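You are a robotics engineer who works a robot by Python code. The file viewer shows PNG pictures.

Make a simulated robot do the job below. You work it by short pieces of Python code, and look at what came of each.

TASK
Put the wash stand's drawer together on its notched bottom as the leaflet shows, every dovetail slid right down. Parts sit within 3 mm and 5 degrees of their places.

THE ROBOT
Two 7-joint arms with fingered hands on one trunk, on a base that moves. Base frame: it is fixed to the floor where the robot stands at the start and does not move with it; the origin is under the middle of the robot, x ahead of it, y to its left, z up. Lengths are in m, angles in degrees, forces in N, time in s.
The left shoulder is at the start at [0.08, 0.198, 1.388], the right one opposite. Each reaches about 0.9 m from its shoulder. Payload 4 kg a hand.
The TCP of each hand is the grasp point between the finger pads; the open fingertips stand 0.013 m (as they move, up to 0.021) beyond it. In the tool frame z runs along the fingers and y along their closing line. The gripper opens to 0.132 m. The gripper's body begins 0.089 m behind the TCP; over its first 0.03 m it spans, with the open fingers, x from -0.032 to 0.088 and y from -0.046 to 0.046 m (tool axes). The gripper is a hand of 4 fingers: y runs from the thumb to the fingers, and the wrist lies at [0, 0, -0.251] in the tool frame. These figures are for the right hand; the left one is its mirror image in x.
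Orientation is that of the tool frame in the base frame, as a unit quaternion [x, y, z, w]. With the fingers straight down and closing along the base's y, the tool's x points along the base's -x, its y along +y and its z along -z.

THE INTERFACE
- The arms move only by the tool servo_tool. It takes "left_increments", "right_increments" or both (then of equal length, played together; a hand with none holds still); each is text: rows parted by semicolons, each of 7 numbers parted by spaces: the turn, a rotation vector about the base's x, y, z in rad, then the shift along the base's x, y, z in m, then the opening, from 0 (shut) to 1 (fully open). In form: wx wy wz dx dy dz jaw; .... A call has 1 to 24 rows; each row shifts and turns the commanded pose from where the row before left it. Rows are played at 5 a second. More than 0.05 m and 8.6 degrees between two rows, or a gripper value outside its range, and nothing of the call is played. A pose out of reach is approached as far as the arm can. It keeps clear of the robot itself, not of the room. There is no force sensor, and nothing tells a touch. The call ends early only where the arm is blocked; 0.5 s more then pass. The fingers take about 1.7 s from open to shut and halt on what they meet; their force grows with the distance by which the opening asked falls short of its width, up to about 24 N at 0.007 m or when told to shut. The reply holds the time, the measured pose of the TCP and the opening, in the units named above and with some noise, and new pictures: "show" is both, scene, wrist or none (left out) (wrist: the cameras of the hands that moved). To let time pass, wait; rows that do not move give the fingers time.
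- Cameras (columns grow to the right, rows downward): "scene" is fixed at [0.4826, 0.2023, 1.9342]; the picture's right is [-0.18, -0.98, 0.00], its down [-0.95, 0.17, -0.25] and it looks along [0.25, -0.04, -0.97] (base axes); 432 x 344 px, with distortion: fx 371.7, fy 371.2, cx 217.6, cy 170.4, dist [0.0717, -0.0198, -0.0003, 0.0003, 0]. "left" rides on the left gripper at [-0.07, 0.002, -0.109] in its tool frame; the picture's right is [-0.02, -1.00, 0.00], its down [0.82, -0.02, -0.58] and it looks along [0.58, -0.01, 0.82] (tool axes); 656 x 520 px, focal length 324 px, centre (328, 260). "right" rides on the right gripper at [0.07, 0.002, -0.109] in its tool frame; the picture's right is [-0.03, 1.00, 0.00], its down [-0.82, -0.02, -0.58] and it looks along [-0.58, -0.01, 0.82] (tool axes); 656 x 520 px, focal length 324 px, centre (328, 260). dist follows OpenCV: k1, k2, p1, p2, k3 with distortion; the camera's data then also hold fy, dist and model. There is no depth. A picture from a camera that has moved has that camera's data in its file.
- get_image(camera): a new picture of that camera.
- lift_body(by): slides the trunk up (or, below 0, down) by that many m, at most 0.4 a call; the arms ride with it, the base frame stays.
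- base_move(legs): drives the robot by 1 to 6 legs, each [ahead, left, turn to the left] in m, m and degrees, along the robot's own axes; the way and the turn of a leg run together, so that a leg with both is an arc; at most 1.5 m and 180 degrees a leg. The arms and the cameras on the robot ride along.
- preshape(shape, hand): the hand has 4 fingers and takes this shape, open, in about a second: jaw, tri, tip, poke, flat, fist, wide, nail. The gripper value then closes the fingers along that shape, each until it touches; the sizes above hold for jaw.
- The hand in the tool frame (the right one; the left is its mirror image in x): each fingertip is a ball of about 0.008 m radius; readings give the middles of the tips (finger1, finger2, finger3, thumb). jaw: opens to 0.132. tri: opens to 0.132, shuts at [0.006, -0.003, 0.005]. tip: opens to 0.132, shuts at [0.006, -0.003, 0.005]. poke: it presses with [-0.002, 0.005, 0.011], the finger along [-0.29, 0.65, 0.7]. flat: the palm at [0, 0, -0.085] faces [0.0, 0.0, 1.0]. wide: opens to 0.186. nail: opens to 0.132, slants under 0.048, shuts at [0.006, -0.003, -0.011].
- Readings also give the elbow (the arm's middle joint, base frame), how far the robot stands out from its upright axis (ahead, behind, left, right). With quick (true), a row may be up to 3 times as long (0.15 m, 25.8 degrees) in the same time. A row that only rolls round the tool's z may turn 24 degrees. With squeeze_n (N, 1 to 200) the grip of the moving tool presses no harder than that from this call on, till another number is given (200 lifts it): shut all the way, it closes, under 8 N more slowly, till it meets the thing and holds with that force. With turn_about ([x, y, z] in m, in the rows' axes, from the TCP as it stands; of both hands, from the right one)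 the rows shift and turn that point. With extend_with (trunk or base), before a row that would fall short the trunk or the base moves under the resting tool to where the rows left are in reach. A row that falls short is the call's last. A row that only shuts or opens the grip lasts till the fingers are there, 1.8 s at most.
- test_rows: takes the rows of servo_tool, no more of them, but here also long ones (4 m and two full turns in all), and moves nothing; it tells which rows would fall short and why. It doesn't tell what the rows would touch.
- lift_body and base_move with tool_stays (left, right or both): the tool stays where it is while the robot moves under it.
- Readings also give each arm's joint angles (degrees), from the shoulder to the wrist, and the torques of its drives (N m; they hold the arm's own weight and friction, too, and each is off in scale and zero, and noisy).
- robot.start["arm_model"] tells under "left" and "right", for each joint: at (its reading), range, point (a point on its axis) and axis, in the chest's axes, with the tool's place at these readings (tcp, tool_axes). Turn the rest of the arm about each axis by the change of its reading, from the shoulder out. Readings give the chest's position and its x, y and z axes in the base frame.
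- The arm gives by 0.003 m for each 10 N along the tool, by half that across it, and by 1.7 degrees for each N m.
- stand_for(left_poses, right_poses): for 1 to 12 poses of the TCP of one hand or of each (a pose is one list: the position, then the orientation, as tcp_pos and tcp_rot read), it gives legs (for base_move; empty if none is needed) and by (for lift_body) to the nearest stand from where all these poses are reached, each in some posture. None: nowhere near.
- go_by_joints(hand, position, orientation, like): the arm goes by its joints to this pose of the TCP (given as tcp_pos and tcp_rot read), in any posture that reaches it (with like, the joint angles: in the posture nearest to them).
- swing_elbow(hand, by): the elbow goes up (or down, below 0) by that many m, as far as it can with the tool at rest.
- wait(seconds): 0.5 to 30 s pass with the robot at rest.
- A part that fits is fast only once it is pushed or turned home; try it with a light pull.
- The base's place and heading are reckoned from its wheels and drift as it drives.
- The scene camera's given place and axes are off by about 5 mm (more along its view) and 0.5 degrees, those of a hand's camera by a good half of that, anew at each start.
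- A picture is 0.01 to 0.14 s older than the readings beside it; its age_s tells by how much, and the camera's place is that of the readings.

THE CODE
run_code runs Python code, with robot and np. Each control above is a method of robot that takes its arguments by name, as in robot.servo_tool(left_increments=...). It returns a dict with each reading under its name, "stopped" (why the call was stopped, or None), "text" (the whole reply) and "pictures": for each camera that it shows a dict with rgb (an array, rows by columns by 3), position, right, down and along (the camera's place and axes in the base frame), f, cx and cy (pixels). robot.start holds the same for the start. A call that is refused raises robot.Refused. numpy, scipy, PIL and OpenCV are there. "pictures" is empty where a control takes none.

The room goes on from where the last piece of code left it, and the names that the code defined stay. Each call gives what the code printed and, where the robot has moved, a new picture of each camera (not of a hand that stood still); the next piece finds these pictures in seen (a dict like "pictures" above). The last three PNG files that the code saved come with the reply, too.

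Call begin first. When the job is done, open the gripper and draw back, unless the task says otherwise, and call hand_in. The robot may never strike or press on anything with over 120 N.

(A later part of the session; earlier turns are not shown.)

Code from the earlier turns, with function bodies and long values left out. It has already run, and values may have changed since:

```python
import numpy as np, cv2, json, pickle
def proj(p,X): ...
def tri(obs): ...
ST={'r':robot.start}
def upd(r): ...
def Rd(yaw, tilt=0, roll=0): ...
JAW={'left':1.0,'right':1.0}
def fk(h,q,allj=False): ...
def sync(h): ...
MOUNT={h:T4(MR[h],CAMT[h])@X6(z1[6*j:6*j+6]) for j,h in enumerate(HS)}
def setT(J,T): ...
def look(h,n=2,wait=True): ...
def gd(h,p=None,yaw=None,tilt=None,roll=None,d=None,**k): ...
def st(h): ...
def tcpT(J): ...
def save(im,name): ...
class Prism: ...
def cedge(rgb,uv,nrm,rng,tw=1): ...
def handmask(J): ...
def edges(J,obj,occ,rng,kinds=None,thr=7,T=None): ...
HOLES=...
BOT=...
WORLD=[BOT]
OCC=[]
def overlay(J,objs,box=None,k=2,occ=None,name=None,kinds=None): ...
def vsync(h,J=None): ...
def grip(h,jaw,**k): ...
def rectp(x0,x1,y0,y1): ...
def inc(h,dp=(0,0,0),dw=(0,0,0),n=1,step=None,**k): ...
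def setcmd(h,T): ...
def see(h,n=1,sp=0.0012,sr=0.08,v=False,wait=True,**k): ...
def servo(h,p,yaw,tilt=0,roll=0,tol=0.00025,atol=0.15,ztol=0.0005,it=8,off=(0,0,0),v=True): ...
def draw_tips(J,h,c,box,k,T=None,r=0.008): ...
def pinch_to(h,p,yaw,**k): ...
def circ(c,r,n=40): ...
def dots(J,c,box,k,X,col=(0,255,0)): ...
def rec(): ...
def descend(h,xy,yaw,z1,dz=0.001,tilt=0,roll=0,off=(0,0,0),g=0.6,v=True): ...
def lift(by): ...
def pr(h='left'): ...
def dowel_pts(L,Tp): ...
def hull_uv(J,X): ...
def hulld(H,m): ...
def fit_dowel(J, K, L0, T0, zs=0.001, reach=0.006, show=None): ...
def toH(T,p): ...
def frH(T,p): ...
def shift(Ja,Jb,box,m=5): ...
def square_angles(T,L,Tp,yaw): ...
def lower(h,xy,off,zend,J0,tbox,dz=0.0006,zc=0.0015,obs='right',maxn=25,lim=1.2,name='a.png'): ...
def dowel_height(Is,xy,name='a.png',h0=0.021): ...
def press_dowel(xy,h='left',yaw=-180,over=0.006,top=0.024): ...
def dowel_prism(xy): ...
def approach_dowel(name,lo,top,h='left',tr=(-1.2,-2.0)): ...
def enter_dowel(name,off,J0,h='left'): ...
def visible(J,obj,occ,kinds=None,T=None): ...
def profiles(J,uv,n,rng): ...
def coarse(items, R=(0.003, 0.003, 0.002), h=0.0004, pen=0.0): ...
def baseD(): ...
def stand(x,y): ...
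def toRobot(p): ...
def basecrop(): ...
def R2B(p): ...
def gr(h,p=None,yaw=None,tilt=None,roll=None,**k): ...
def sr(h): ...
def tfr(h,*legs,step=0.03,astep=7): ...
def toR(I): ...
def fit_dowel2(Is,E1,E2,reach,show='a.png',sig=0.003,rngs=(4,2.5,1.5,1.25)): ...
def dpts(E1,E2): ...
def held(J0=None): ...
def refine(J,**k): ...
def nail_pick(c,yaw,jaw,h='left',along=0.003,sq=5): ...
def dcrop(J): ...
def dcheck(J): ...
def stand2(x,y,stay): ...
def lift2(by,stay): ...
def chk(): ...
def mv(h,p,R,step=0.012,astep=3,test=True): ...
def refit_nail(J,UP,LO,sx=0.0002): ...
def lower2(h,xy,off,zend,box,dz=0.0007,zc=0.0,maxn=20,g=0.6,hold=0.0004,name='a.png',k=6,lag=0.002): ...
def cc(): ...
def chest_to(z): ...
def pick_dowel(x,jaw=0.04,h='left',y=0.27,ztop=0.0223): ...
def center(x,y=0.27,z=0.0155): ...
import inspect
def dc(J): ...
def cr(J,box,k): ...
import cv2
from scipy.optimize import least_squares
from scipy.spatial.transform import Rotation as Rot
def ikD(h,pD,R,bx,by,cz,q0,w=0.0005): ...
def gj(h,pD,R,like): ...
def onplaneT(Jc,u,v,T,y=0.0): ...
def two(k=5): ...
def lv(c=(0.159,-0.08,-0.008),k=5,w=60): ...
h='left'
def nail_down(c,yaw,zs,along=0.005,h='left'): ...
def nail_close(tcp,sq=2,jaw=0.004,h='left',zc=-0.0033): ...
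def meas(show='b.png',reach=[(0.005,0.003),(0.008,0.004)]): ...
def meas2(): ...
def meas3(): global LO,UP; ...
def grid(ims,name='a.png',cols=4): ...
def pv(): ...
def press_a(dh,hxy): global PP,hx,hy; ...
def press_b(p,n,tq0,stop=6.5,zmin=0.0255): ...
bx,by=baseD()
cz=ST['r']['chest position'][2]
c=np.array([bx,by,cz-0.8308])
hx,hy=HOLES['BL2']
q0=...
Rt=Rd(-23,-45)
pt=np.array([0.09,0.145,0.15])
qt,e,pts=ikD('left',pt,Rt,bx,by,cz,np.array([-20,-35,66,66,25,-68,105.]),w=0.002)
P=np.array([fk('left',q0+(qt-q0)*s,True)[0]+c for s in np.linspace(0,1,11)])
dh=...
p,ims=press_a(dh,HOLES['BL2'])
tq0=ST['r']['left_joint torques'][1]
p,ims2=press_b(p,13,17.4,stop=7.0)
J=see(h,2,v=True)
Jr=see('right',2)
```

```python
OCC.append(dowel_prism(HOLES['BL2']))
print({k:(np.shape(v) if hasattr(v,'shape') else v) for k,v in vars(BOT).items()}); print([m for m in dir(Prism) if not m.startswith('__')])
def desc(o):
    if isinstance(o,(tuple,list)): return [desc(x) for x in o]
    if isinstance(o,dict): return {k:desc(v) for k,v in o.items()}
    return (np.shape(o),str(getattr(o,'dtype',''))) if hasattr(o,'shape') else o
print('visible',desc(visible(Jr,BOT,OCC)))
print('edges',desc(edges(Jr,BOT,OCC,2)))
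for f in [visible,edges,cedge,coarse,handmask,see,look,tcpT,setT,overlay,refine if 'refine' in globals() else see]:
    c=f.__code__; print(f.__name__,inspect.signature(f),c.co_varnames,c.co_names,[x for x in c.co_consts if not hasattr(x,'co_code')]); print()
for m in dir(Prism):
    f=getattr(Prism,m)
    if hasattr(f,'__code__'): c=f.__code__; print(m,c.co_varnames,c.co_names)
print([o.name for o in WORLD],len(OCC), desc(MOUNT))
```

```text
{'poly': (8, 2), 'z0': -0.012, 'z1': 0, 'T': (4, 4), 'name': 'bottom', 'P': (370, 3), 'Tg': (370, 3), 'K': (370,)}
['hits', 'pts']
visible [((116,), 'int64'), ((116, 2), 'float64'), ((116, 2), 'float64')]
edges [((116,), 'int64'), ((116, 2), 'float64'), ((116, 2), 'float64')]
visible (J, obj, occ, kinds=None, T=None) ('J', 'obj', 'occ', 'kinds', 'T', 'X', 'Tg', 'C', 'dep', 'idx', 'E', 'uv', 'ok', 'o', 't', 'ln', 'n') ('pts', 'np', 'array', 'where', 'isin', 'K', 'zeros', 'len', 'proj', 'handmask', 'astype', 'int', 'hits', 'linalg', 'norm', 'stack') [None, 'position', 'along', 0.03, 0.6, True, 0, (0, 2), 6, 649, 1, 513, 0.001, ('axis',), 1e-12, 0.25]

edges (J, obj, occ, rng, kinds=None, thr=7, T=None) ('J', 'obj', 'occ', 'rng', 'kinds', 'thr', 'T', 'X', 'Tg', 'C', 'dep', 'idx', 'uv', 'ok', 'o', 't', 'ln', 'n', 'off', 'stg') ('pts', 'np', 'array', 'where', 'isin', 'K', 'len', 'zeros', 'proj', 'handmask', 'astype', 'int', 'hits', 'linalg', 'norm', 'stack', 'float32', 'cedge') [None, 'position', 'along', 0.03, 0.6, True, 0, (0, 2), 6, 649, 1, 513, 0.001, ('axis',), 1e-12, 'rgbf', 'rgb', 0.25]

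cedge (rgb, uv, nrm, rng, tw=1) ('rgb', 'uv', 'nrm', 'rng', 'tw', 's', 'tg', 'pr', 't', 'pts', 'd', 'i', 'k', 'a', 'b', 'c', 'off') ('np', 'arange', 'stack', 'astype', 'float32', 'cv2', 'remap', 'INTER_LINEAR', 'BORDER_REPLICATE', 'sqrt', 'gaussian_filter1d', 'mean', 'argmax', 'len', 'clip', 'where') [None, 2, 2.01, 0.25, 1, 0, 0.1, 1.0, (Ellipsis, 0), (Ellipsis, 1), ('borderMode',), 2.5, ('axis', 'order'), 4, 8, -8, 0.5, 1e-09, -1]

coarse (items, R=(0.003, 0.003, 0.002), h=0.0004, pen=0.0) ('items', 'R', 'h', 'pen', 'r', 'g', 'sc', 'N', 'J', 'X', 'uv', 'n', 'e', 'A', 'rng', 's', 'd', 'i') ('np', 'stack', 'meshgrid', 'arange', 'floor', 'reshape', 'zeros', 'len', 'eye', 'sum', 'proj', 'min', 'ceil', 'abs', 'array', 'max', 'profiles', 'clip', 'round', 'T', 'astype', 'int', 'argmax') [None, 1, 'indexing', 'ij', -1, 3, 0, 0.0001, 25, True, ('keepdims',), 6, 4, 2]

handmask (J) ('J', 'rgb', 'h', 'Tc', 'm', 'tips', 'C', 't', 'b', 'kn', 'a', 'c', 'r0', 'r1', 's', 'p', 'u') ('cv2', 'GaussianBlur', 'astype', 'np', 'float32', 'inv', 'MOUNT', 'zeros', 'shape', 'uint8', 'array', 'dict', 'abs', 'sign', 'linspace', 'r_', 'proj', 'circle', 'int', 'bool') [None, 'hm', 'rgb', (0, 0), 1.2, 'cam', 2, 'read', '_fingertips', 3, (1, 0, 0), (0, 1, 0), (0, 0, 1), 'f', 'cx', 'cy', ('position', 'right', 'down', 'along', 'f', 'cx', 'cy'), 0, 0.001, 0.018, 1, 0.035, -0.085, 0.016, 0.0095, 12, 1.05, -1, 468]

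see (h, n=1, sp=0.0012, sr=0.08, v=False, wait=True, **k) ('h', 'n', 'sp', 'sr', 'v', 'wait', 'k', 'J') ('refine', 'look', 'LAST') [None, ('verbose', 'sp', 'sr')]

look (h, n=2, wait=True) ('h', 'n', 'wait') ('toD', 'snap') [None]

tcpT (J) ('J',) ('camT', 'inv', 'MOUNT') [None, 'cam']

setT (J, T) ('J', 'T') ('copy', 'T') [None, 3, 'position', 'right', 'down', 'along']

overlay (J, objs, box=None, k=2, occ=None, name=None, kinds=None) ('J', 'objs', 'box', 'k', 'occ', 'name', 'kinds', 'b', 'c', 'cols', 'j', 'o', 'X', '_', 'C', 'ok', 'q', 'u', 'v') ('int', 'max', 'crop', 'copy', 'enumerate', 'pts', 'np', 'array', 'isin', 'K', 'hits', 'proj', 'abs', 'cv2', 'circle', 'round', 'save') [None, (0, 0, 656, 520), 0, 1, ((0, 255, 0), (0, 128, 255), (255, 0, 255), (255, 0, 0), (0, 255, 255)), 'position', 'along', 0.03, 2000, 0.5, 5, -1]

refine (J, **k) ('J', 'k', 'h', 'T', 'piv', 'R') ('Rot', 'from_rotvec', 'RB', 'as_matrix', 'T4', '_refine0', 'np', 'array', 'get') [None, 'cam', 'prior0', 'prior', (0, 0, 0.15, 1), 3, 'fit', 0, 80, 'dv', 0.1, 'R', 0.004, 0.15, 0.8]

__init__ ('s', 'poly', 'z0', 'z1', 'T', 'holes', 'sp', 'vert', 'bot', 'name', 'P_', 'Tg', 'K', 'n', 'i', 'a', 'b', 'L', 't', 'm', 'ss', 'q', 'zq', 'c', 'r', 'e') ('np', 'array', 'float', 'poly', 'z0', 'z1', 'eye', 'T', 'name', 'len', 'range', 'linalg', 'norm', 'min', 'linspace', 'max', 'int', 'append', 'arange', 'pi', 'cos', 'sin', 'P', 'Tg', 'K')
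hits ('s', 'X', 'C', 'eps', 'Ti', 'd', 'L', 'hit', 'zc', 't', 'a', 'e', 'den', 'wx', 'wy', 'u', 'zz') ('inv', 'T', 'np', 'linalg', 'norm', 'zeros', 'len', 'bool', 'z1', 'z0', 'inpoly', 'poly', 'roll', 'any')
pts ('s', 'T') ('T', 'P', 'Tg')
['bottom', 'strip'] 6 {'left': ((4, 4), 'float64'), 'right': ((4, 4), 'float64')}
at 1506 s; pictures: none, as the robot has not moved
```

```python
gd('left',(0.0,0.30,0.15),-180,0,0,step=0.025,jaw=1.0)
gd('right',(0.02,-0.04,0.15),30,0,0,step=0.025,astep=7)
stand(-0.38,-0.03); sync('left'); sync('right')
FV=[]
for p_,yw,tl in (((0.15,-0.10,0.12),0,-5),((0.15,-0.29,0.12),0,-5),((0.19,-0.22,0.13),75,0)):
    gd('right',p_,yw,tl,0,step=0.025,astep=7)
    Jr=see('right',3,v=True,R=0.007,sp=0.003,sr=0.3); FV.append(Jr); st('right')
save(FV[0]['rgb'],'a.png'); save(FV[1]['rgb'],'b.png')
```

```text
base at [-0.3764 -0.0376] [0.3079, 0.1293, -5.3] None
  refine right (66, 66, 0.06) shift [-1.82  1.47  0.87] [ 0.02 -0.01  0.16] bias [-0.6 -4.2  0.6]
right t=1514.9 D=[149.4 -99.  120.5] ang=[-0.1 -5.2 -0. ] err=[-0.6  1.   0.5] w=131.0 q=[-16.9, 0.2, 43.6, 67.6, 127.8, 135.2, 56.5] el=[-0.16 -0.19  0.3 ]
  refine right (26, 26, 0.09) shift [-1.43  0.51 -0.17] [-0.01  0.04  0.05] bias [-0.6 -4.2  0.6]
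right t=1517.6 D=[ 149.8 -288.6  120.1] ang=[-0.1 -5.2 -0. ] err=[-0.2  1.4  0.1] w=131.0 q=[8.3, -4.8, 47.8, 68.7, 130.2, 135.2, 32.1] el=[-0.17 -0.25  0.29]
  refine right (107, 107, 0.07) shift [-1.09 -0.47  0.36] [ 0.18 -0.01  0.11] bias [-1.5 -4.6  0.9]
right t=1520.7 D=[ 189.2 -217.5  130.1] ang=[75.  -0.2 -0.1] err=[-0.8  2.5  0.1] w=131.0 q=[-1.0, 5.4, 53.6, 46.7, 130.7, 133.8, -32.9] el=[-0.12 -0.23  0.34]
at 1521 s; pictures: scene, right, left, a.png, b.png
```

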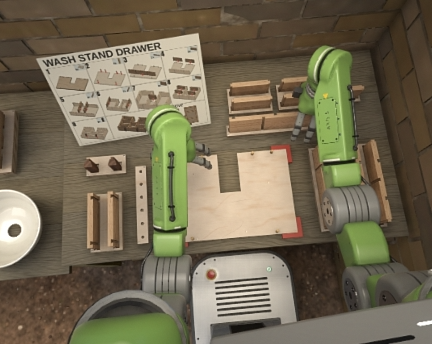

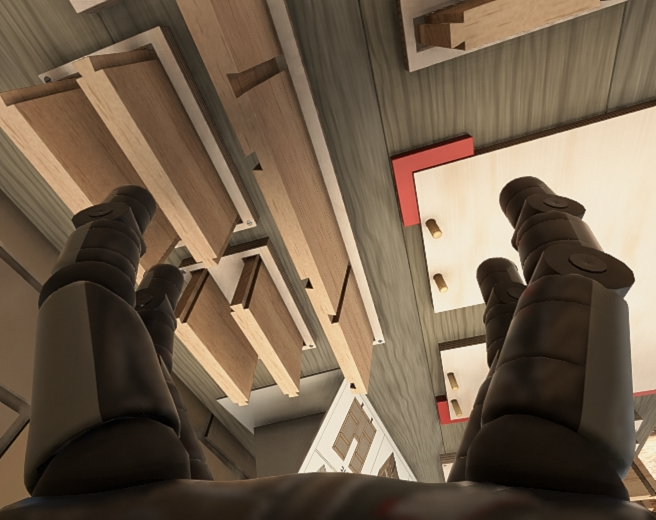

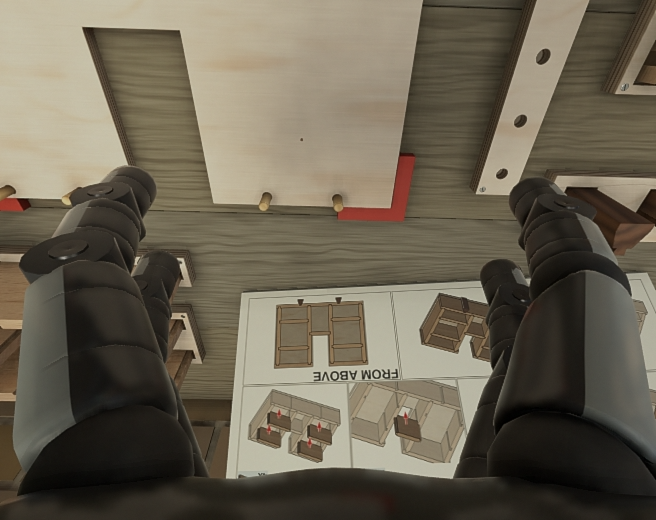

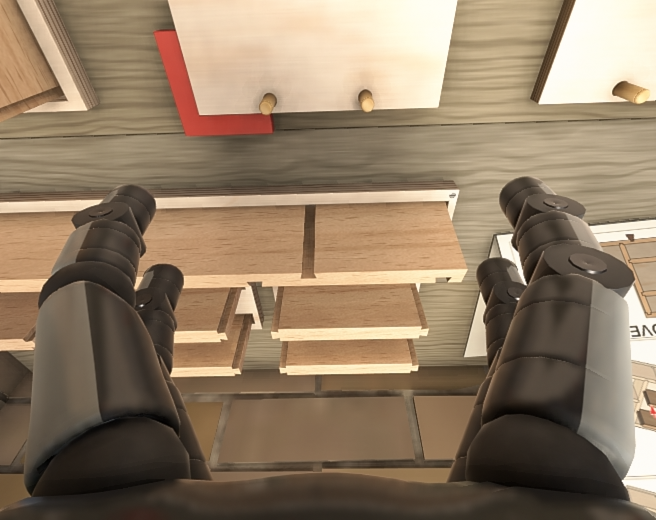

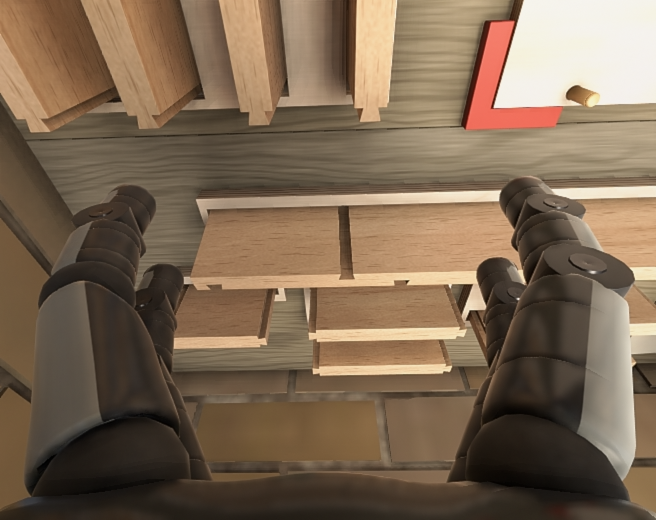

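```python
DIM=dict(t=0.0154,H=0.070,wm=0.008,wi=0.011,ds=0.0064,wn=0.007,wt=0.010,dt=0.006,
         Lf=0.3716,se=0.1723,si=0.045,sp=0.082,Lb=0.1543,Lw=0.2286,sw1=0.055,sw2=-0.055,sm=0.0,Ld=0.111,Ls=0.0738)
def outline(L,lo,hi,tails,D):
    t=D['t']/2; P=[(-L/2,-t)]
    for s in sorted(lo): P+=[(s-D['wm']/2,-t),(s-D['wi']/2,-t+D['ds']),(s+D['wi']/2,-t+D['ds']),(s+D['wm']/2,-t)]
    P.append((L/2,-t))
    if tails: P+=[(L/2,-D['wn']/2),(L/2+D['dt'],-D['wt']/2),(L/2+D['dt'],D['wt']/2),(L/2,D['wn']/2)]
    P.append((L/2,t))
    for s in sorted(hi,reverse=True): P+=[(s+D['wm']/2,t),(s+D['wi']/2,t-D['ds']),(s-D['wi']/2,t-D['ds']),(s-D['wm']/2,t)]
    P.append((-L/2,t))
    if tails: P+=[(-L/2,D['wn']/2),(-L/2-D['dt'],D['wt']/2),(-L/2-D['dt'],-D['wt']/2),(-L/2,-D['wn']/2)]
    return np.array(P)
def shape(kind,D):
    if kind=='front': return outline(D['Lf'],[-D['se'],-D['si'],D['si'],D['se']],[-D['sp'],D['sp']],False,D)
    if kind=='back': s=(D['se']-D['si'])/2; return outline(D['Lb'],[-s,s],[],False,D)
    if kind=='side': return outline(D['Lw'],[],[D['sw1'],D['sw2']],True,D)
    if kind=='inner': return outline(D['Lw'],[D['sw1'],D['sw2']],[D['sm']],True,D)
    if kind=='div': return outline(D['Ld'],[],[],True,D)
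    if kind=='short': return outline(D['Ls'],[],[],True,D)
def TT(x,y,z,yaw):
    T=np.eye(4); T[:3,:3]=Rot.from_euler('z',yaw,degrees=True).as_matrix(); T[:3,3]=(x,y,z); return T
class Brd:
    def __init__(s,kind,T,name=''):
        s.kind=kind; s.T=T.copy(); s.name=name or kind; s.build()
    def build(s):
        P=shape(s.kind,DIM); n=len(P); I=[];F=[];Z=[];K=[]
        for i in range(n):
            L=np.linalg.norm(P[(i+1)%n]-P[i])
            if L<0.0035: continue
            m=max(1,int(L/0.003)); mg=min(0.0015/L,0.5)
            for f in (np.linspace(mg,1-mg,m) if m>1 else [0.5]):
                for z,k in ((1,0),(0,2)): I.append(i);F.append(f);Z.append(z);K.append(k)
        for i in range(n):
            for z in np.linspace(0.04,0.96,16): I.append(i);F.append(0);Z.append(z);K.append(1)
        s.I=np.array(I);s.F=np.array(F,float);s.Z=np.array(Z,float);s.K=np.array(K)
        s.pr=Prism(P,0,DIM['H'],s.T,sp=0.05,vert=False); s.P,s.Tg=s.local(DIM)
    def local(s,D):
        P=shape(s.kind,D); n=len(P); a=P[s.I]; b=P[(s.I+1)%n]
        X=np.c_[a+(b-a)*s.F[:,None],s.Z*D['H']]; t=np.c_[b-a,np.zeros(len(a))]; t/=np.linalg.norm(t,axis=1)[:,None]; t[s.K==1]=(0,0,1)
        return X,t
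    def pts(s,T=None):
        T=s.T if T is None else T
        return s.P@T[:3,:3].T+T[:3,3], s.Tg@T[:3,:3].T
    def hits(s,X,C,*a,**k):
        s.pr.T=s.T; return s.pr.hits(X,C,*a,**k)
def dT(T,x,piv=(0,0,0.035)):
    c=T[:3,:3]@np.array(piv)+T[:3,3]; R=Rot.from_rotvec(x[3:6]).as_matrix(); N=T.copy()
    N[:3,:3]=R@T[:3,:3]; N[:3,3]=R@(T[:3,3]-c)+c+x[:3]; return N
def uniq(L):
    o=[]
    for a in L:
        if not any(a is b for b in o): o.append(a)
    return o
def fitb(objs,views,occ=(),free=(),sp=(0.003,0.003,0.003),sr=(1,1,1),sd=0.002,rngs=(6,4,2.5,1.5,1.25),thr=5,v=True,kinds=None,zmin=None):
    T0=[o.T.copy() for o in objs]; n=len(objs); x=np.zeros(6*n+len(free)); D0=dict(DIM)
    sig=np.r_[np.tile(np.r_[np.broadcast_to(sp,3),np.radians(np.broadcast_to(sr,3))],n),np.full(len(free),sd)]
    for rng in rngs:
        M=[]
        for Jv in views:
            oc=uniq(list(objs)+list(occ)+WORLD+OCC+Jv.get('xocc',[]))
            for k,o in enumerate(objs):
                idx,uv,nr=edges(Jv,o,oc,rng,kinds=kinds,thr=thr)
                if zmin is not None and len(idx):
                    ok=o.pts()[0][idx,2]>zmin; idx,uv,nr=idx[ok],uv[ok],nr[ok]
                if len(idx): M.append((Jv,k,idx,uv,nr))
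        def raw(x):
            D=dict(D0); 
            for j,f in enumerate(free): D[f]=D0[f]+x[6*n+j]
            Xs=[]
            for k,o in enumerate(objs):
                T=dT(T0[k],x[6*k:6*k+6]); X=o.local(D)[0] if free else o.P; Xs.append(X@T[:3,:3].T+T[:3,3])
            return np.concatenate([((proj(Jv,Xs[k][idx])-uv)*nr).sum(1) for Jv,k,idx,uv,nr in M]) if M else np.zeros(0)
        c=max(0.4,rng/5)
        def res(x):
            r=raw(x); return np.r_[np.sign(r)*c*np.sqrt(np.log1p((r/c)**2))/0.6,x/sig]
        s=least_squares(res,x,x_scale=sig); x=s.x
        for j,f in enumerate(free): DIM[f]=D0[f]+x[6*n+j]
        for k,o in enumerate(objs):
            o.T=dT(T0[k],x[6*k:6*k+6])
            if free: o.build()
    r=raw(x); C=np.sqrt(np.diag(np.linalg.inv(s.jac.T@s.jac)))
    if v:
        print('  fit n=%d inl=%d med=%.2f'%(len(r),(np.abs(r)<0.6).sum(),np.median(np.abs(r))),[len(m[2]) for m in M])
        for k,o in enumerate(objs): print('  ',o.name,pT(o.T),'sd',np.round(C[6*k:6*k+3]*1000,2),np.round(np.degrees(C[6*k+3:6*k+6]),2))
        if free: print('  ',{f:(round(DIM[f]*1000,2),round(C[6*n+j]*1000,2)) for j,f in enumerate(free)})
    return r
def pT(T):
    e=Rot.from_matrix(T[:3,:3]).as_euler('ZYX',degrees=True)
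    return 'p=%s yaw=%.2f pitch=%.2f roll=%.2f'%(np.round(T[:3,3]*1000,2),e[0],e[1],e[2])
def ov(Jv,objs,box=(0,0,656,520),k=2,occ=()):
    im=cr(Jv,box,k).copy(); oc=uniq(list(objs)+list(occ)+WORLD+OCC+Jv.get('xocc',[]))
    for j,o in enumerate(objs):
        idx,uv,nr=visible(Jv,o,oc)
        for u in (uv+0.5-np.array(box[:2]))*k: cv2.circle(im,(int(round(u[0])),int(round(u[1]))),1,((0,255,0),(0,128,255),(255,0,255),(255,0,0))[j%4],-1)
    return im
Hs=0.003
FRONT=Brd('front',TT(0.2045,-0.199,0.064-0.070,90))
r=fitb([FRONT],FV,zmin=0.006,sr=(0.3,0.3,1))
r=fitb([FRONT],FV,free=('t','Lf','se','si','sp','wm','wi','ds'),zmin=0.006,sr=(0.3,0.3,1),rngs=(3,2,1.5,1.25))
save(ov(FV[0],[FRONT],(160,180,500,310),5),'a.png'); save(ov(FV[2],[FRONT],(170,0,400,400),3),'b.png')
```

```text
fit n=311 inl=249 med=0.16 [77, 101, 133]
   front p=[ 203.22 -200.54   -4.06] yaw=89.97 pitch=0.19 roll=0.01 sd [0.12 0.08 0.1 ] [0.05 0.19 0.04]
  fit n=410 inl=314 med=0.19 [136, 122, 152]
   front p=[ 202.04 -199.81   -4.02] yaw=89.95 pitch=0.23 roll=0.10 sd [0.14 0.06 0.1 ] [0.05 0.21 0.04]
   {'t': (np.float64(17.51), np.float64(0.09)), 'Lf': (np.float64(369.89), np.float64(0.63)), 'se': (np.float64(171.99), np.float64(1.97)), 'si': (np.float64(44.37), np.float64(1.9)), 'sp': (np.float64(82.89), np.float64(0.07)), 'wm': (np.float64(7.41), np.float64(0.15)), 'wi': (np.float64(8.9), np.float64(0.25)), 'ds': (np.float64(8.58), np.float64(0.26))}
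at 1521 s; pictures: a.png, b.png
```

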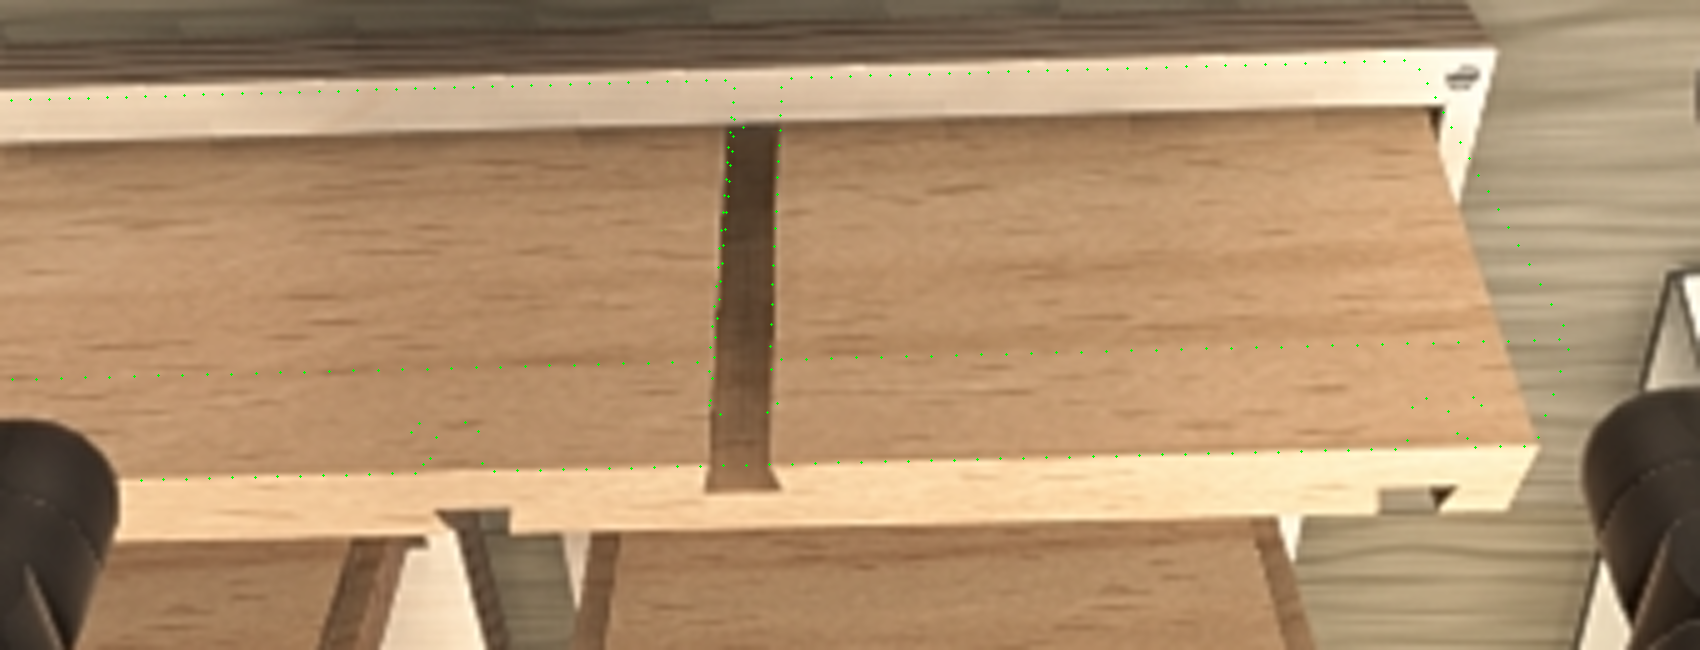

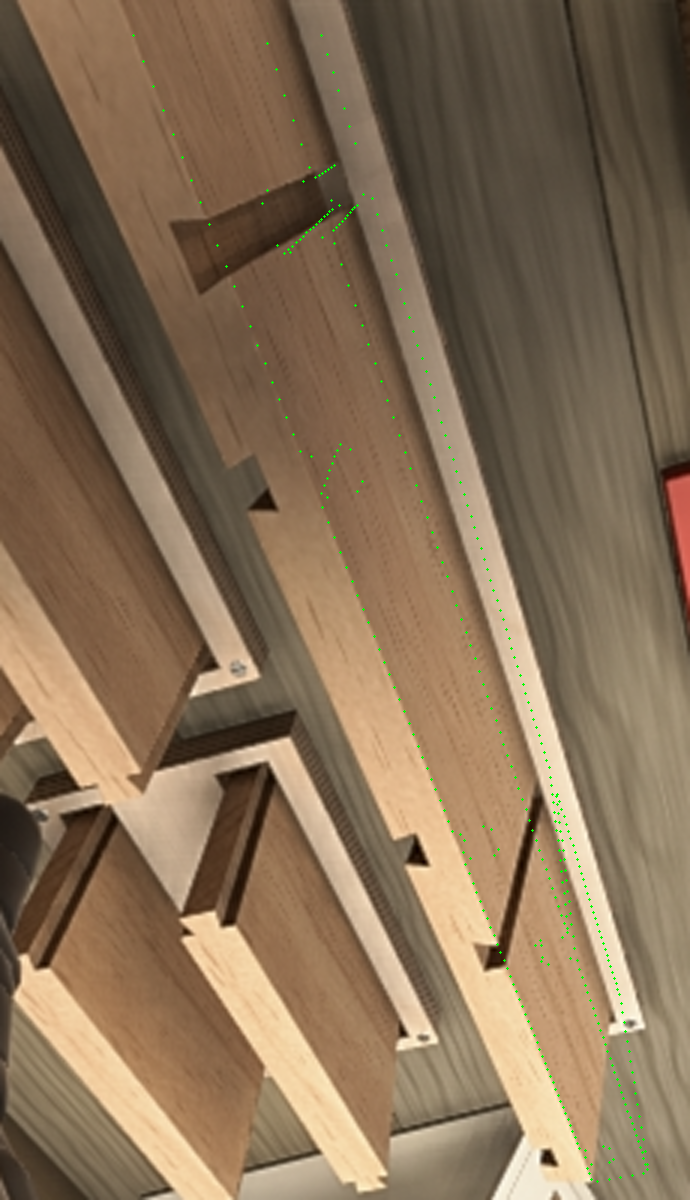

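```python
DIM.update(t=0.0154,H=0.070,wm=0.008,wi=0.011,ds=0.0064,Lf=0.3716,se=0.1723,si=0.045,sp=0.082)
def px(u,v,o,k): return ((u+0.5)/k-0.5+o[0],(v+0.5)/k-0.5+o[1])
A=(160,180);B=(170,0)
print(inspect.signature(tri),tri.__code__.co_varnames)
for a,b in (((1538,443),(590,1181)),((1508,508),(548,1183)),((712,465),(497,946)),((780,489),(484,970))):
    ua=px(*a,A,5); ub=px(*b,B,3)
    try: print(tri([(FV[0],*ua),(FV[2],*ub)]))
    except Exception as e: print(tri([(FV[0],ua),(FV[2],ub)]))
```

```text
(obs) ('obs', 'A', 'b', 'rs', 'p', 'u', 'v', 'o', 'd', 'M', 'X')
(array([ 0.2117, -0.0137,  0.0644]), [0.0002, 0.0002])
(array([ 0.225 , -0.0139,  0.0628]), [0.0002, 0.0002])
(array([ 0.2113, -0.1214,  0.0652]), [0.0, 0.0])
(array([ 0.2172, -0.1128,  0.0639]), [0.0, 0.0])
at 1521 s; pictures: none, as the robot has not moved
```

```python
FRONT=Brd('front',TT(0.2185,-0.1995,0.064-0.070,90))
r=fitb([FRONT],FV,zmin=0.006,sr=(0.3,0.3,1),rngs=(4,2.5,1.5))
r=fitb([FRONT],FV,free=('t','Lf','se','si','sp','wm','wi','ds'),zmin=0.006,sr=(0.3,0.3,1),rngs=(3,2,1.5,1.25))
save(ov(FV[0],[FRONT],(160,180,500,310),5),'a.png'); save(ov(FV[2],[FRONT],(170,0,400,400),3),'b.png'); save(ov(FV[1],[FRONT],(160,180,500,310),5),'c.png')
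```

```text
fit n=441 inl=299 med=0.25 [121, 122, 198]
   front p=[ 216.89 -199.96   -6.55] yaw=89.93 pitch=0.22 roll=0.55 sd [0.16 0.05 0.1 ] [0.05 0.26 0.04]
  fit n=534 inl=445 med=0.19 [164, 164, 206]
   front p=[ 217.59 -200.06   -6.31] yaw=89.98 pitch=0.19 roll=1.15 sd [0.17 0.06 0.1 ] [0.05 0.24 0.04]
   {'t': (np.float64(12.29), np.float64(0.08)), 'Lf': (np.float64(373.71), np.float64(0.48)), 'se': (np.float64(172.25), np.float64(0.22)), 'si': (np.float64(45.11), np.float64(0.18)), 'sp': (np.float64(81.46), np.float64(0.07)), 'wm': (np.float64(8.3), np.float64(0.12)), 'wi': (np.float64(10.67), np.float64(0.26)), 'ds': (np.float64(5.19), np.float64(0.13))}
at 1521 s; pictures: a.png, b.png, c.png
```

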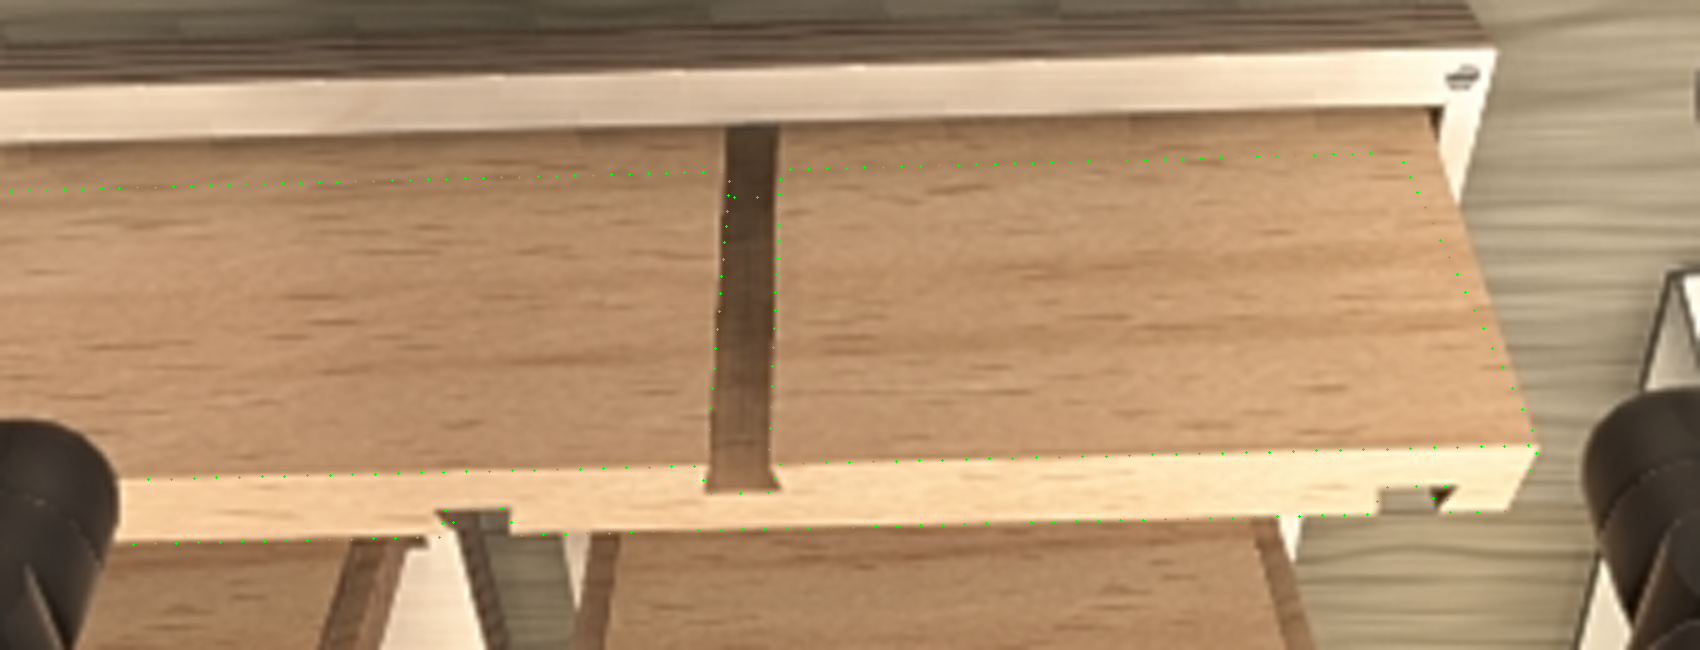

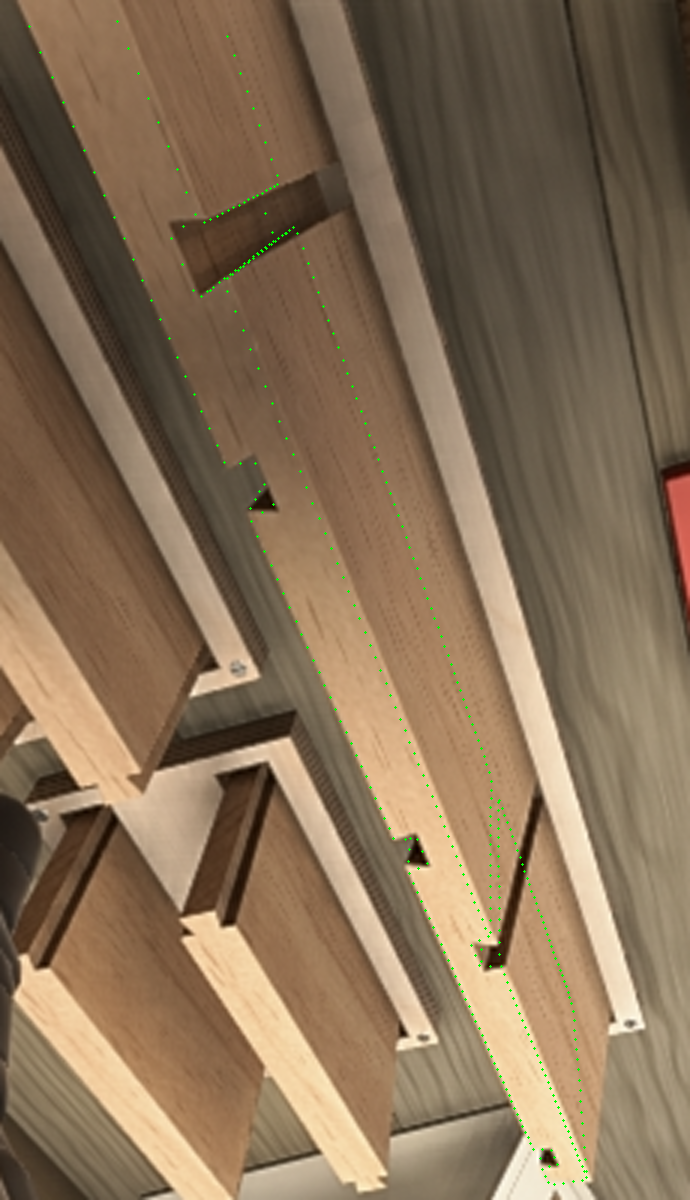

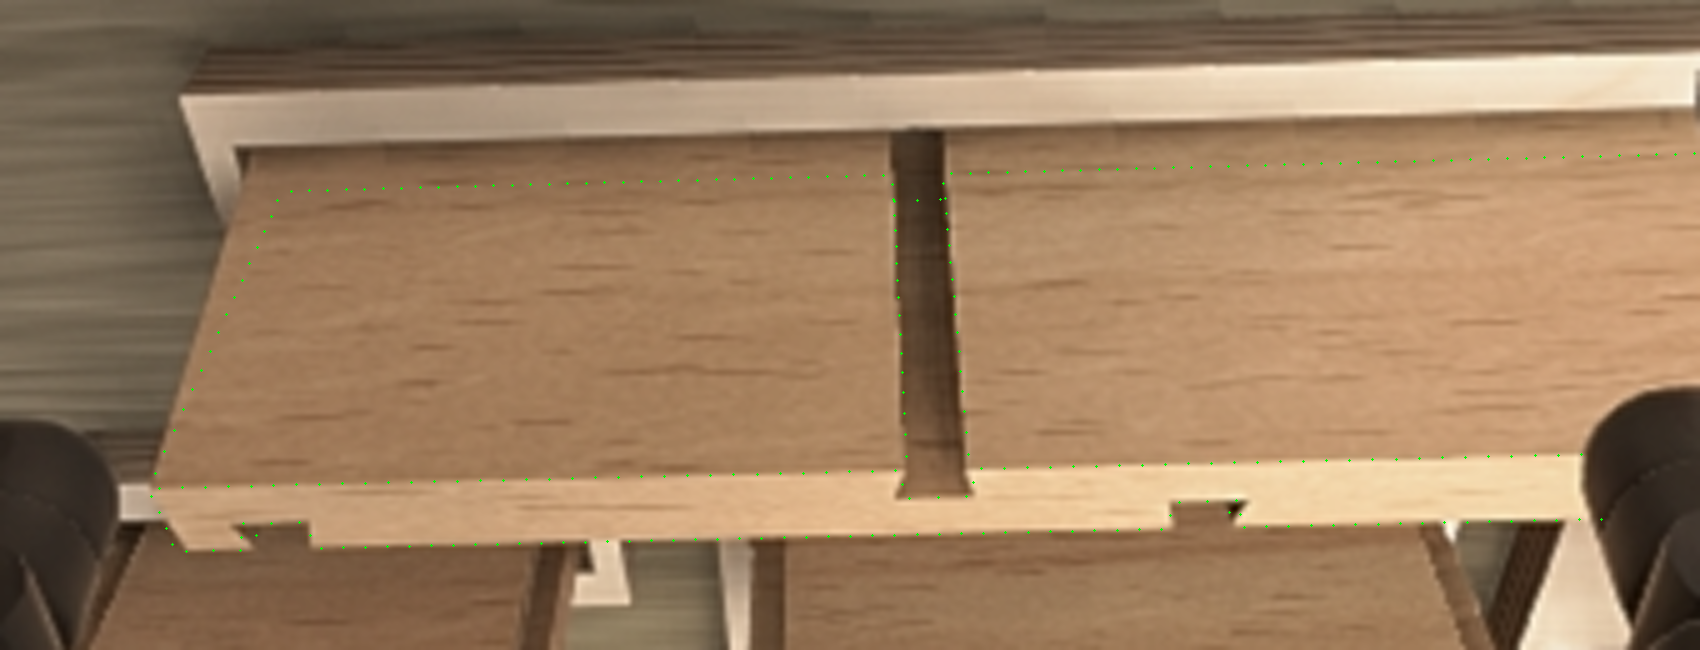

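```python
DIM.update(t=0.0154,H=0.070,wm=0.008,wi=0.011,ds=0.0064,Lf=0.3716,se=0.1723,si=0.045,sp=0.082)
FRONT=Brd('front',dT(TT(0.2185,-0.200,0.0635-0.070,90),np.r_[0,0,0,0,np.radians(9),0],piv=(0,0,0.07)))
r=fitb([FRONT],FV,zmin=0.006,sr=(0.3,5,1),rngs=(4,2.5,1.5))
r=fitb([FRONT],FV,free=('t','Lf','se','si','sp','wm','wi','ds'),zmin=0.006,sr=(0.3,3,1),rngs=(3,2,1.5,1.25))
save(ov(FV[0],[FRONT],(160,180,500,310),5),'a.png'); save(ov(FV[2],[FRONT],(170,0,400,400),3),'b.png')
```

```text
fit n=661 inl=573 med=0.17 [184, 187, 290]
   front p=[ 203.83 -200.05   -4.18] yaw=89.93 pitch=0.24 roll=12.03 sd [0.1  0.04 0.07] [0.03 0.16 0.03]
  fit n=654 inl=639 med=0.12 [183, 185, 286]
   front p=[ 204.3  -200.01   -4.05] yaw=89.95 pitch=0.22 roll=11.41 sd [0.1  0.04 0.07] [0.03 0.17 0.02]
   {'t': (np.float64(14.81), np.float64(0.06)), 'Lf': (np.float64(371.24), np.float64(0.2)), 'se': (np.float64(172.26), np.float64(0.17)), 'si': (np.float64(45.15), np.float64(0.12)), 'sp': (np.float64(82.0), np.float64(0.05)), 'wm': (np.float64(7.94), np.float64(0.08)), 'wi': (np.float64(10.85), np.float64(0.28)), 'ds': (np.float64(6.27), np.float64(0.11))}
at 1521 s; pictures: a.png, b.png
```

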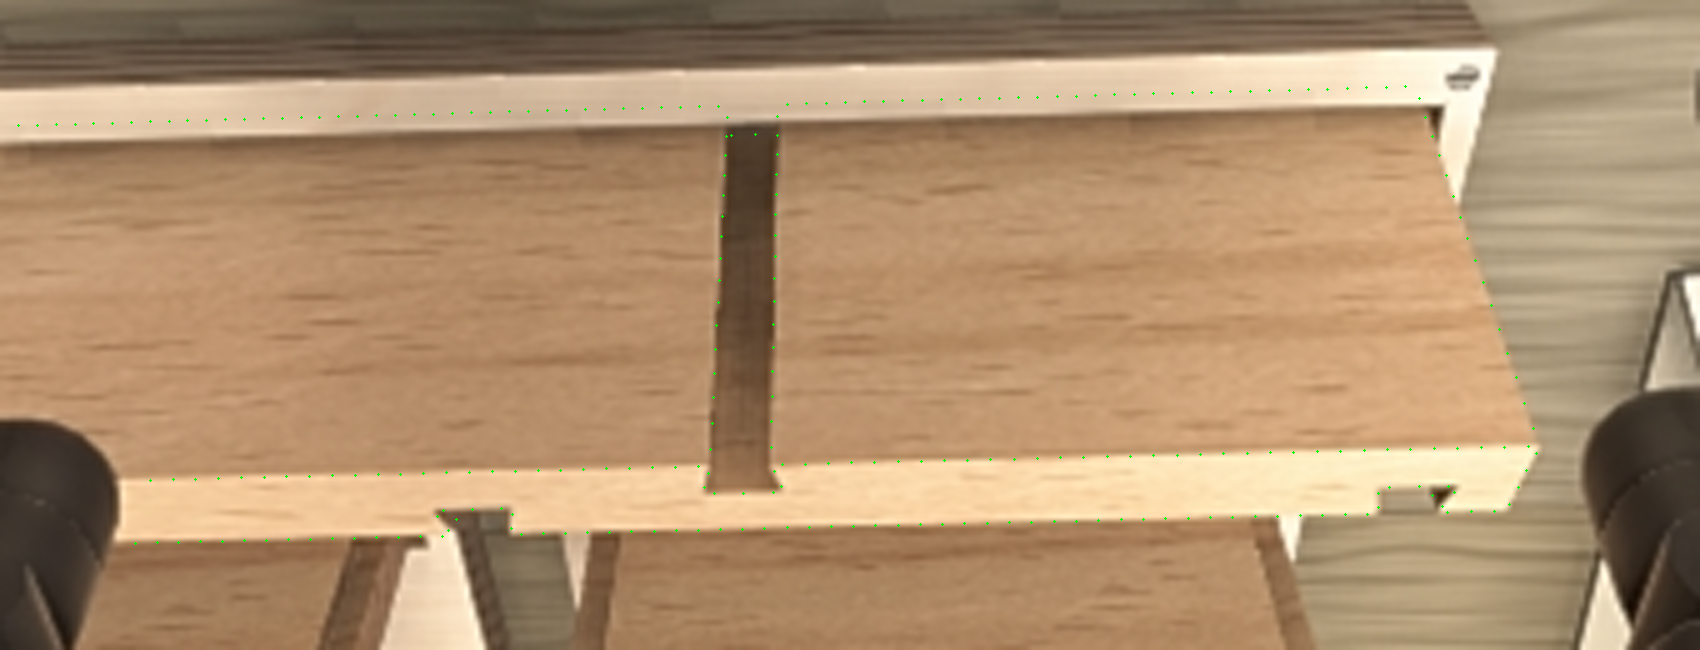

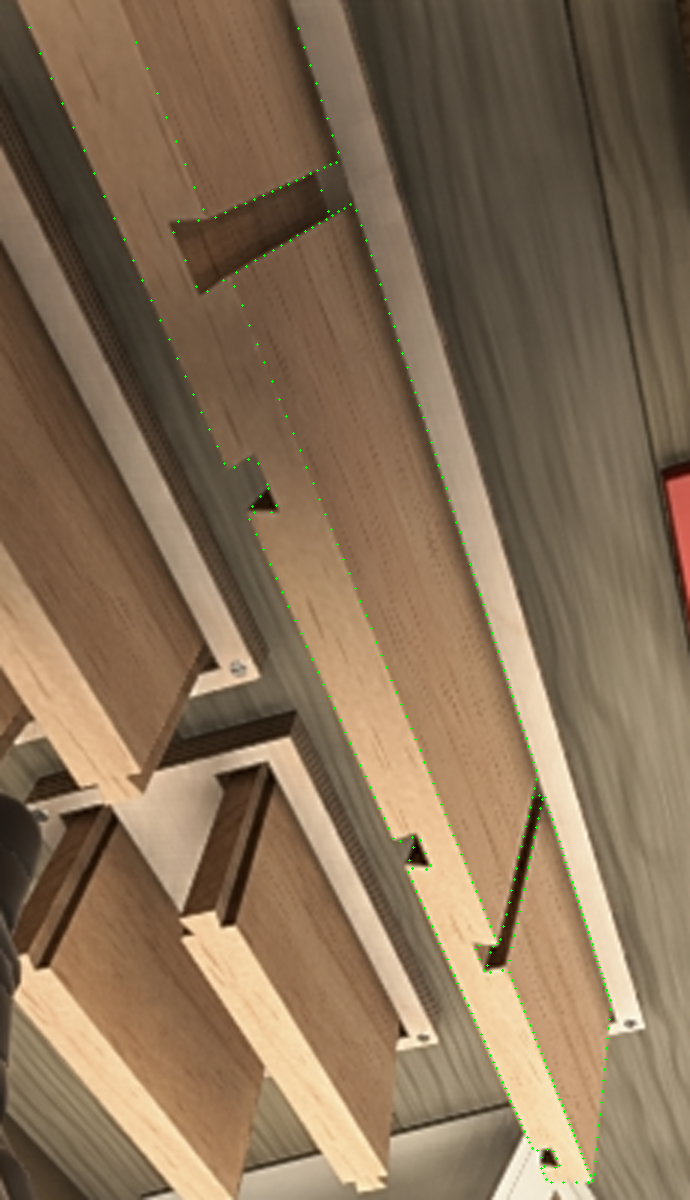

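```python
DIM.update(t=0.015,wm=0.008,wi=0.011,ds=0.0064,Lf=0.3714,se=0.17225,si=0.04515,sp=0.082); FRONT.build()
r=fitb([FRONT],FV,zmin=0.006,sr=(0.3,3,1),rngs=(2,1.25))
def graspT(h,Tb,cam,depth=0.015,s=0.0):
    # cam=+1: camera towards the board's +X
    sg=cam if h=='right' else -cam
    x=sg*Tb[:3,0]; z=-Tb[:3,2]; y=np.cross(z,x); G=np.eye(4); G[:3,:3]=np.c_[x,y,z]
    G[:3,3]=frH(Tb,np.array([s,0,DIM['H']-depth+0.005])); return G
def RT(T): return Rot.from_matrix(T[:3,:3])
def mvT(h,T,up=0.0,**k): return mv(h,T[:3,3]-up*T[:3,2],RT(T),**k)
def errT(T,G):
    return G[:3,3]-T[:3,3], Rot.from_matrix(G[:3,:3]@T[:3,:3].T).as_rotvec()
h='right'
gd(h,(0.15,-0.20,0.135),0,0,0,step=0.025,astep=7,jaw=0.22)
stand(-0.34,-0.03); sync('left'); sync('right')
gd(h,(0.20,-0.20,0.13),-90,0,0,step=0.02,astep=7)
G=graspT(h,FRONT.T,+1,0.015)
mvT(h,G,0.05,step=0.012); st(h)
Jr=see(h,2,v=True,R=0.007,sp=0.003,sr=0.3)
FRONT2=Brd('front',FRONT.T)
r=fitb([FRONT2],[Jr],zmin=0.006,sp=(0.002,0.002,0.0005),sr=(0.2,0.3,0.5),rngs=(5,3,1.5))
save(ov(Jr,[FRONT],k=2),'a.png'); print(errT(tcpT(Jr),G))
```

```text
fit n=659 inl=639 med=0.13 [183, 187, 289]
   front p=[ 204.08 -200.03   -4.05] yaw=89.93 pitch=0.24 roll=11.63 sd [0.09 0.04 0.06] [0.03 0.15 0.02]
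base at [-0.3391 -0.0301] [0.3457, 0.133, -5.4] None
right t=1529.4 D=[ 223.9 -201.4  104.6] ang=[-90.   -0.4  11.9] err=[-2.4 -1.8  0.9] w=28.2 q=[-1.9, 28.3, 17.4, 56.6, 117.2, 151.4, 119.6] el=[-0.03 -0.21  0.32]
  refine right (50, 50, 0.07) shift [ 0.37 -0.43 -0.1 ] [-0.   -0.02 -0.03] bias [-1.2 -4.9  0.8]
  fit n=213 inl=196 med=0.12 [213]
   front p=[ 204.78 -200.41   -4.27] yaw=90.00 pitch=0.21 roll=11.74 sd [0.1  0.16 0.29] [0.1  0.17 0.03]
(array([-0.0071,  0.006 , -0.0507]), array([ 0.0019, -0.0047,  0.0089]))
at 1530 s; pictures: scene, right, left, a.png
```

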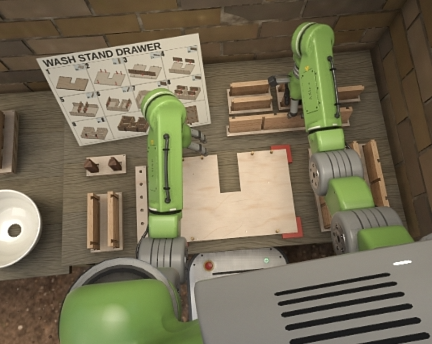

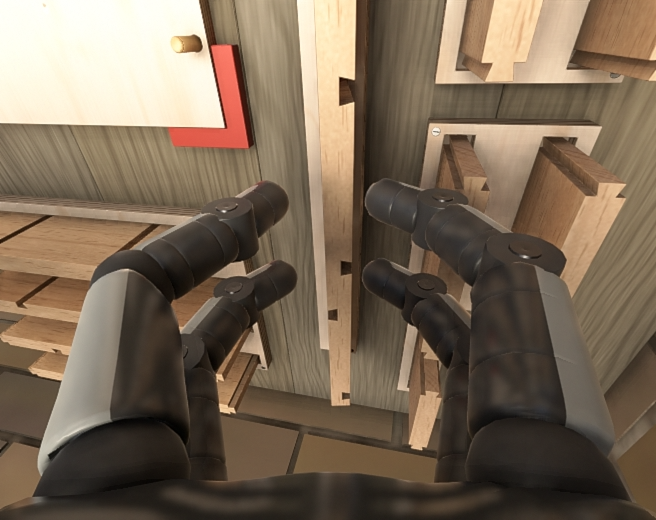

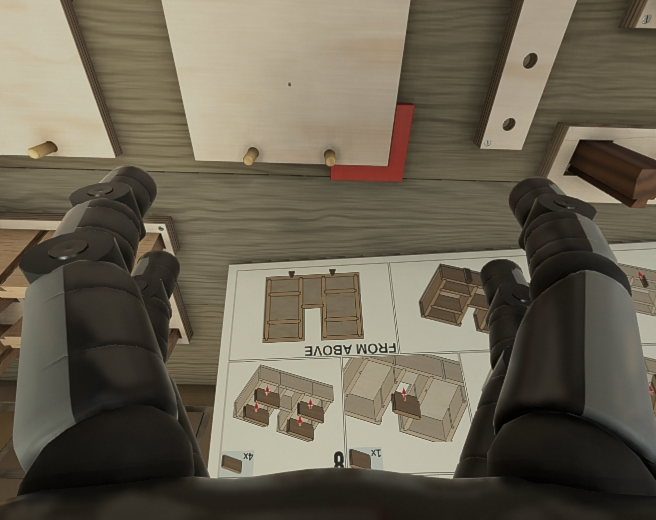

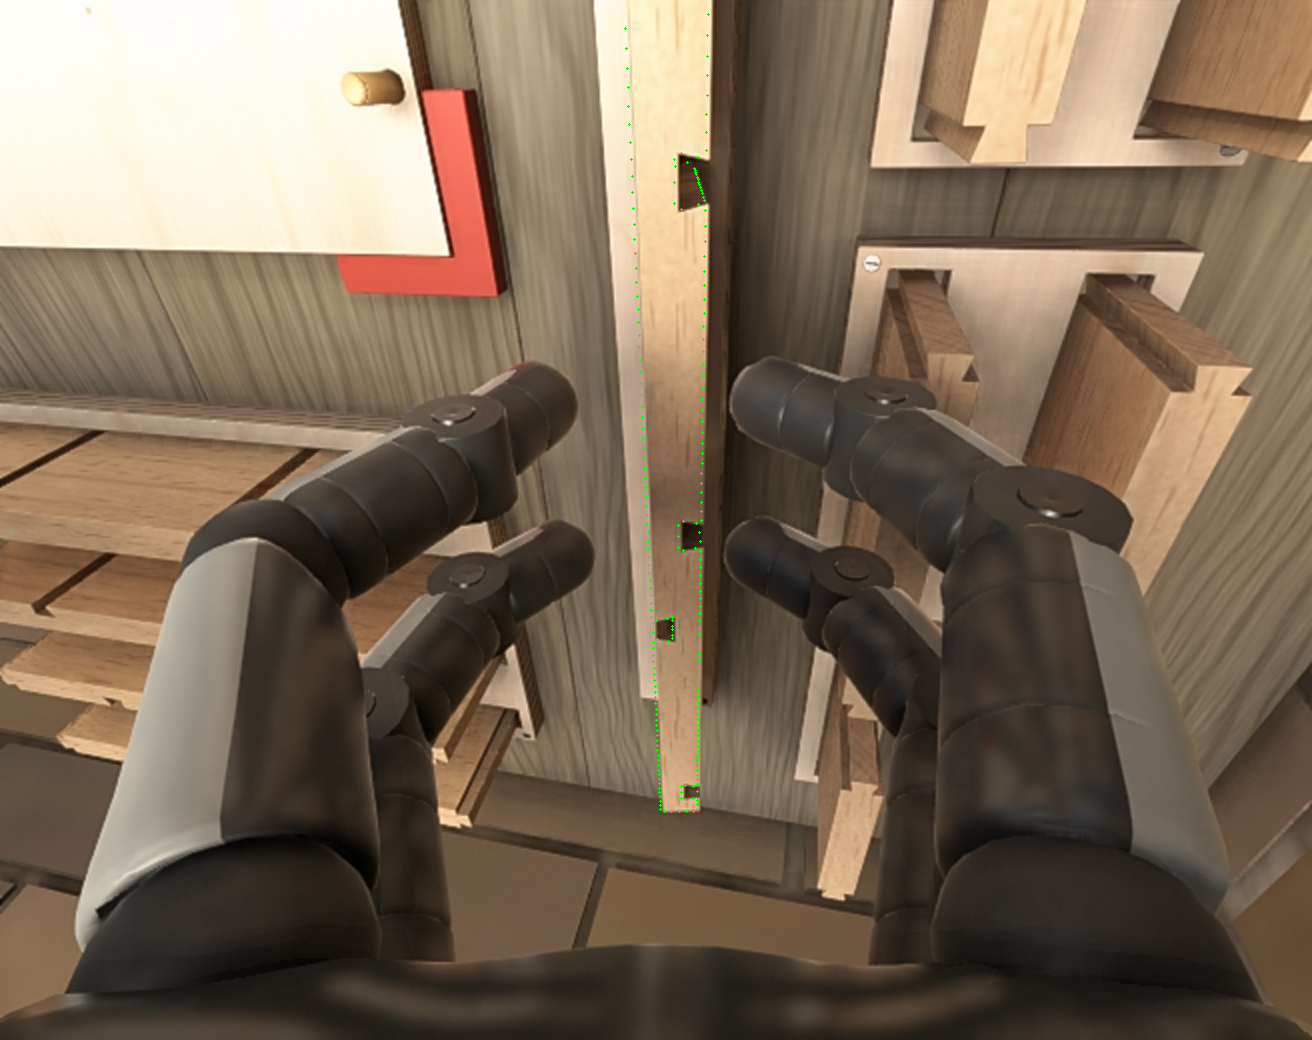

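```python
def refit(o,J,rngs=(4,2,1.25),sp=(0.002,0.002,0.0005),sr=(0.2,0.3,0.5),**k):
    return fitb([o],J if isinstance(J,list) else [J],sp=sp,sr=sr,rngs=rngs,**k)
vsync(h,Jr); G=graspT(h,FRONT2.T,+1,0.015)
mvT(h,G,0.022,step=0.008)
Jr=see(h,2,v=True); refit(FRONT2,Jr,zmin=0.006); G=graspT(h,FRONT2.T,+1,0.015); vsync(h,Jr)
mvT(h,G,0.0,step=0.005)
Jr=see(h,2,v=True); refit(FRONT2,Jr,zmin=0.006); G=graspT(h,FRONT2.T,+1,0.015)
print(errT(tcpT(Jr),G)); print(np.round(np.linalg.inv(tcpT(Jr))@FRONT2.T,4))
```

```text
refine right (43, 43, 0.05) shift [-0.32 -0.02  0.21] [-0.   -0.01 -0.05] bias [-1.2 -4.9  0.9]
  fit n=206 inl=199 med=0.15 [206]
   front p=[ 204.24 -200.43   -5.15] yaw=90.03 pitch=0.17 roll=11.74 sd [0.11 0.16 0.24] [0.08 0.19 0.02]
  refine right (39, 39, 0.06) shift [ 0.17  0.29 -0.22] [-0.   -0.01 -0.03] bias [-1.2 -4.9  0.9]
  fit n=178 inl=173 med=0.12 [178]
   front p=[ 204.39 -200.59   -5.02] yaw=90.05 pitch=0.30 roll=11.67 sd [0.13 0.17 0.21] [0.13 0.21 0.03]
(array([ 0.0002, -0.0022, -0.0011]), array([-0.0052,  0.0026,  0.0017]))
[[ 1.     -0.0007  0.0054 -0.0026]
 [-0.0007 -1.      0.0026  0.0002]
 [ 0.0054 -0.0026 -1.      0.061 ]
 [ 0.      0.      0.      1.    ]]
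at 1534 s; pictures: scene, right
```

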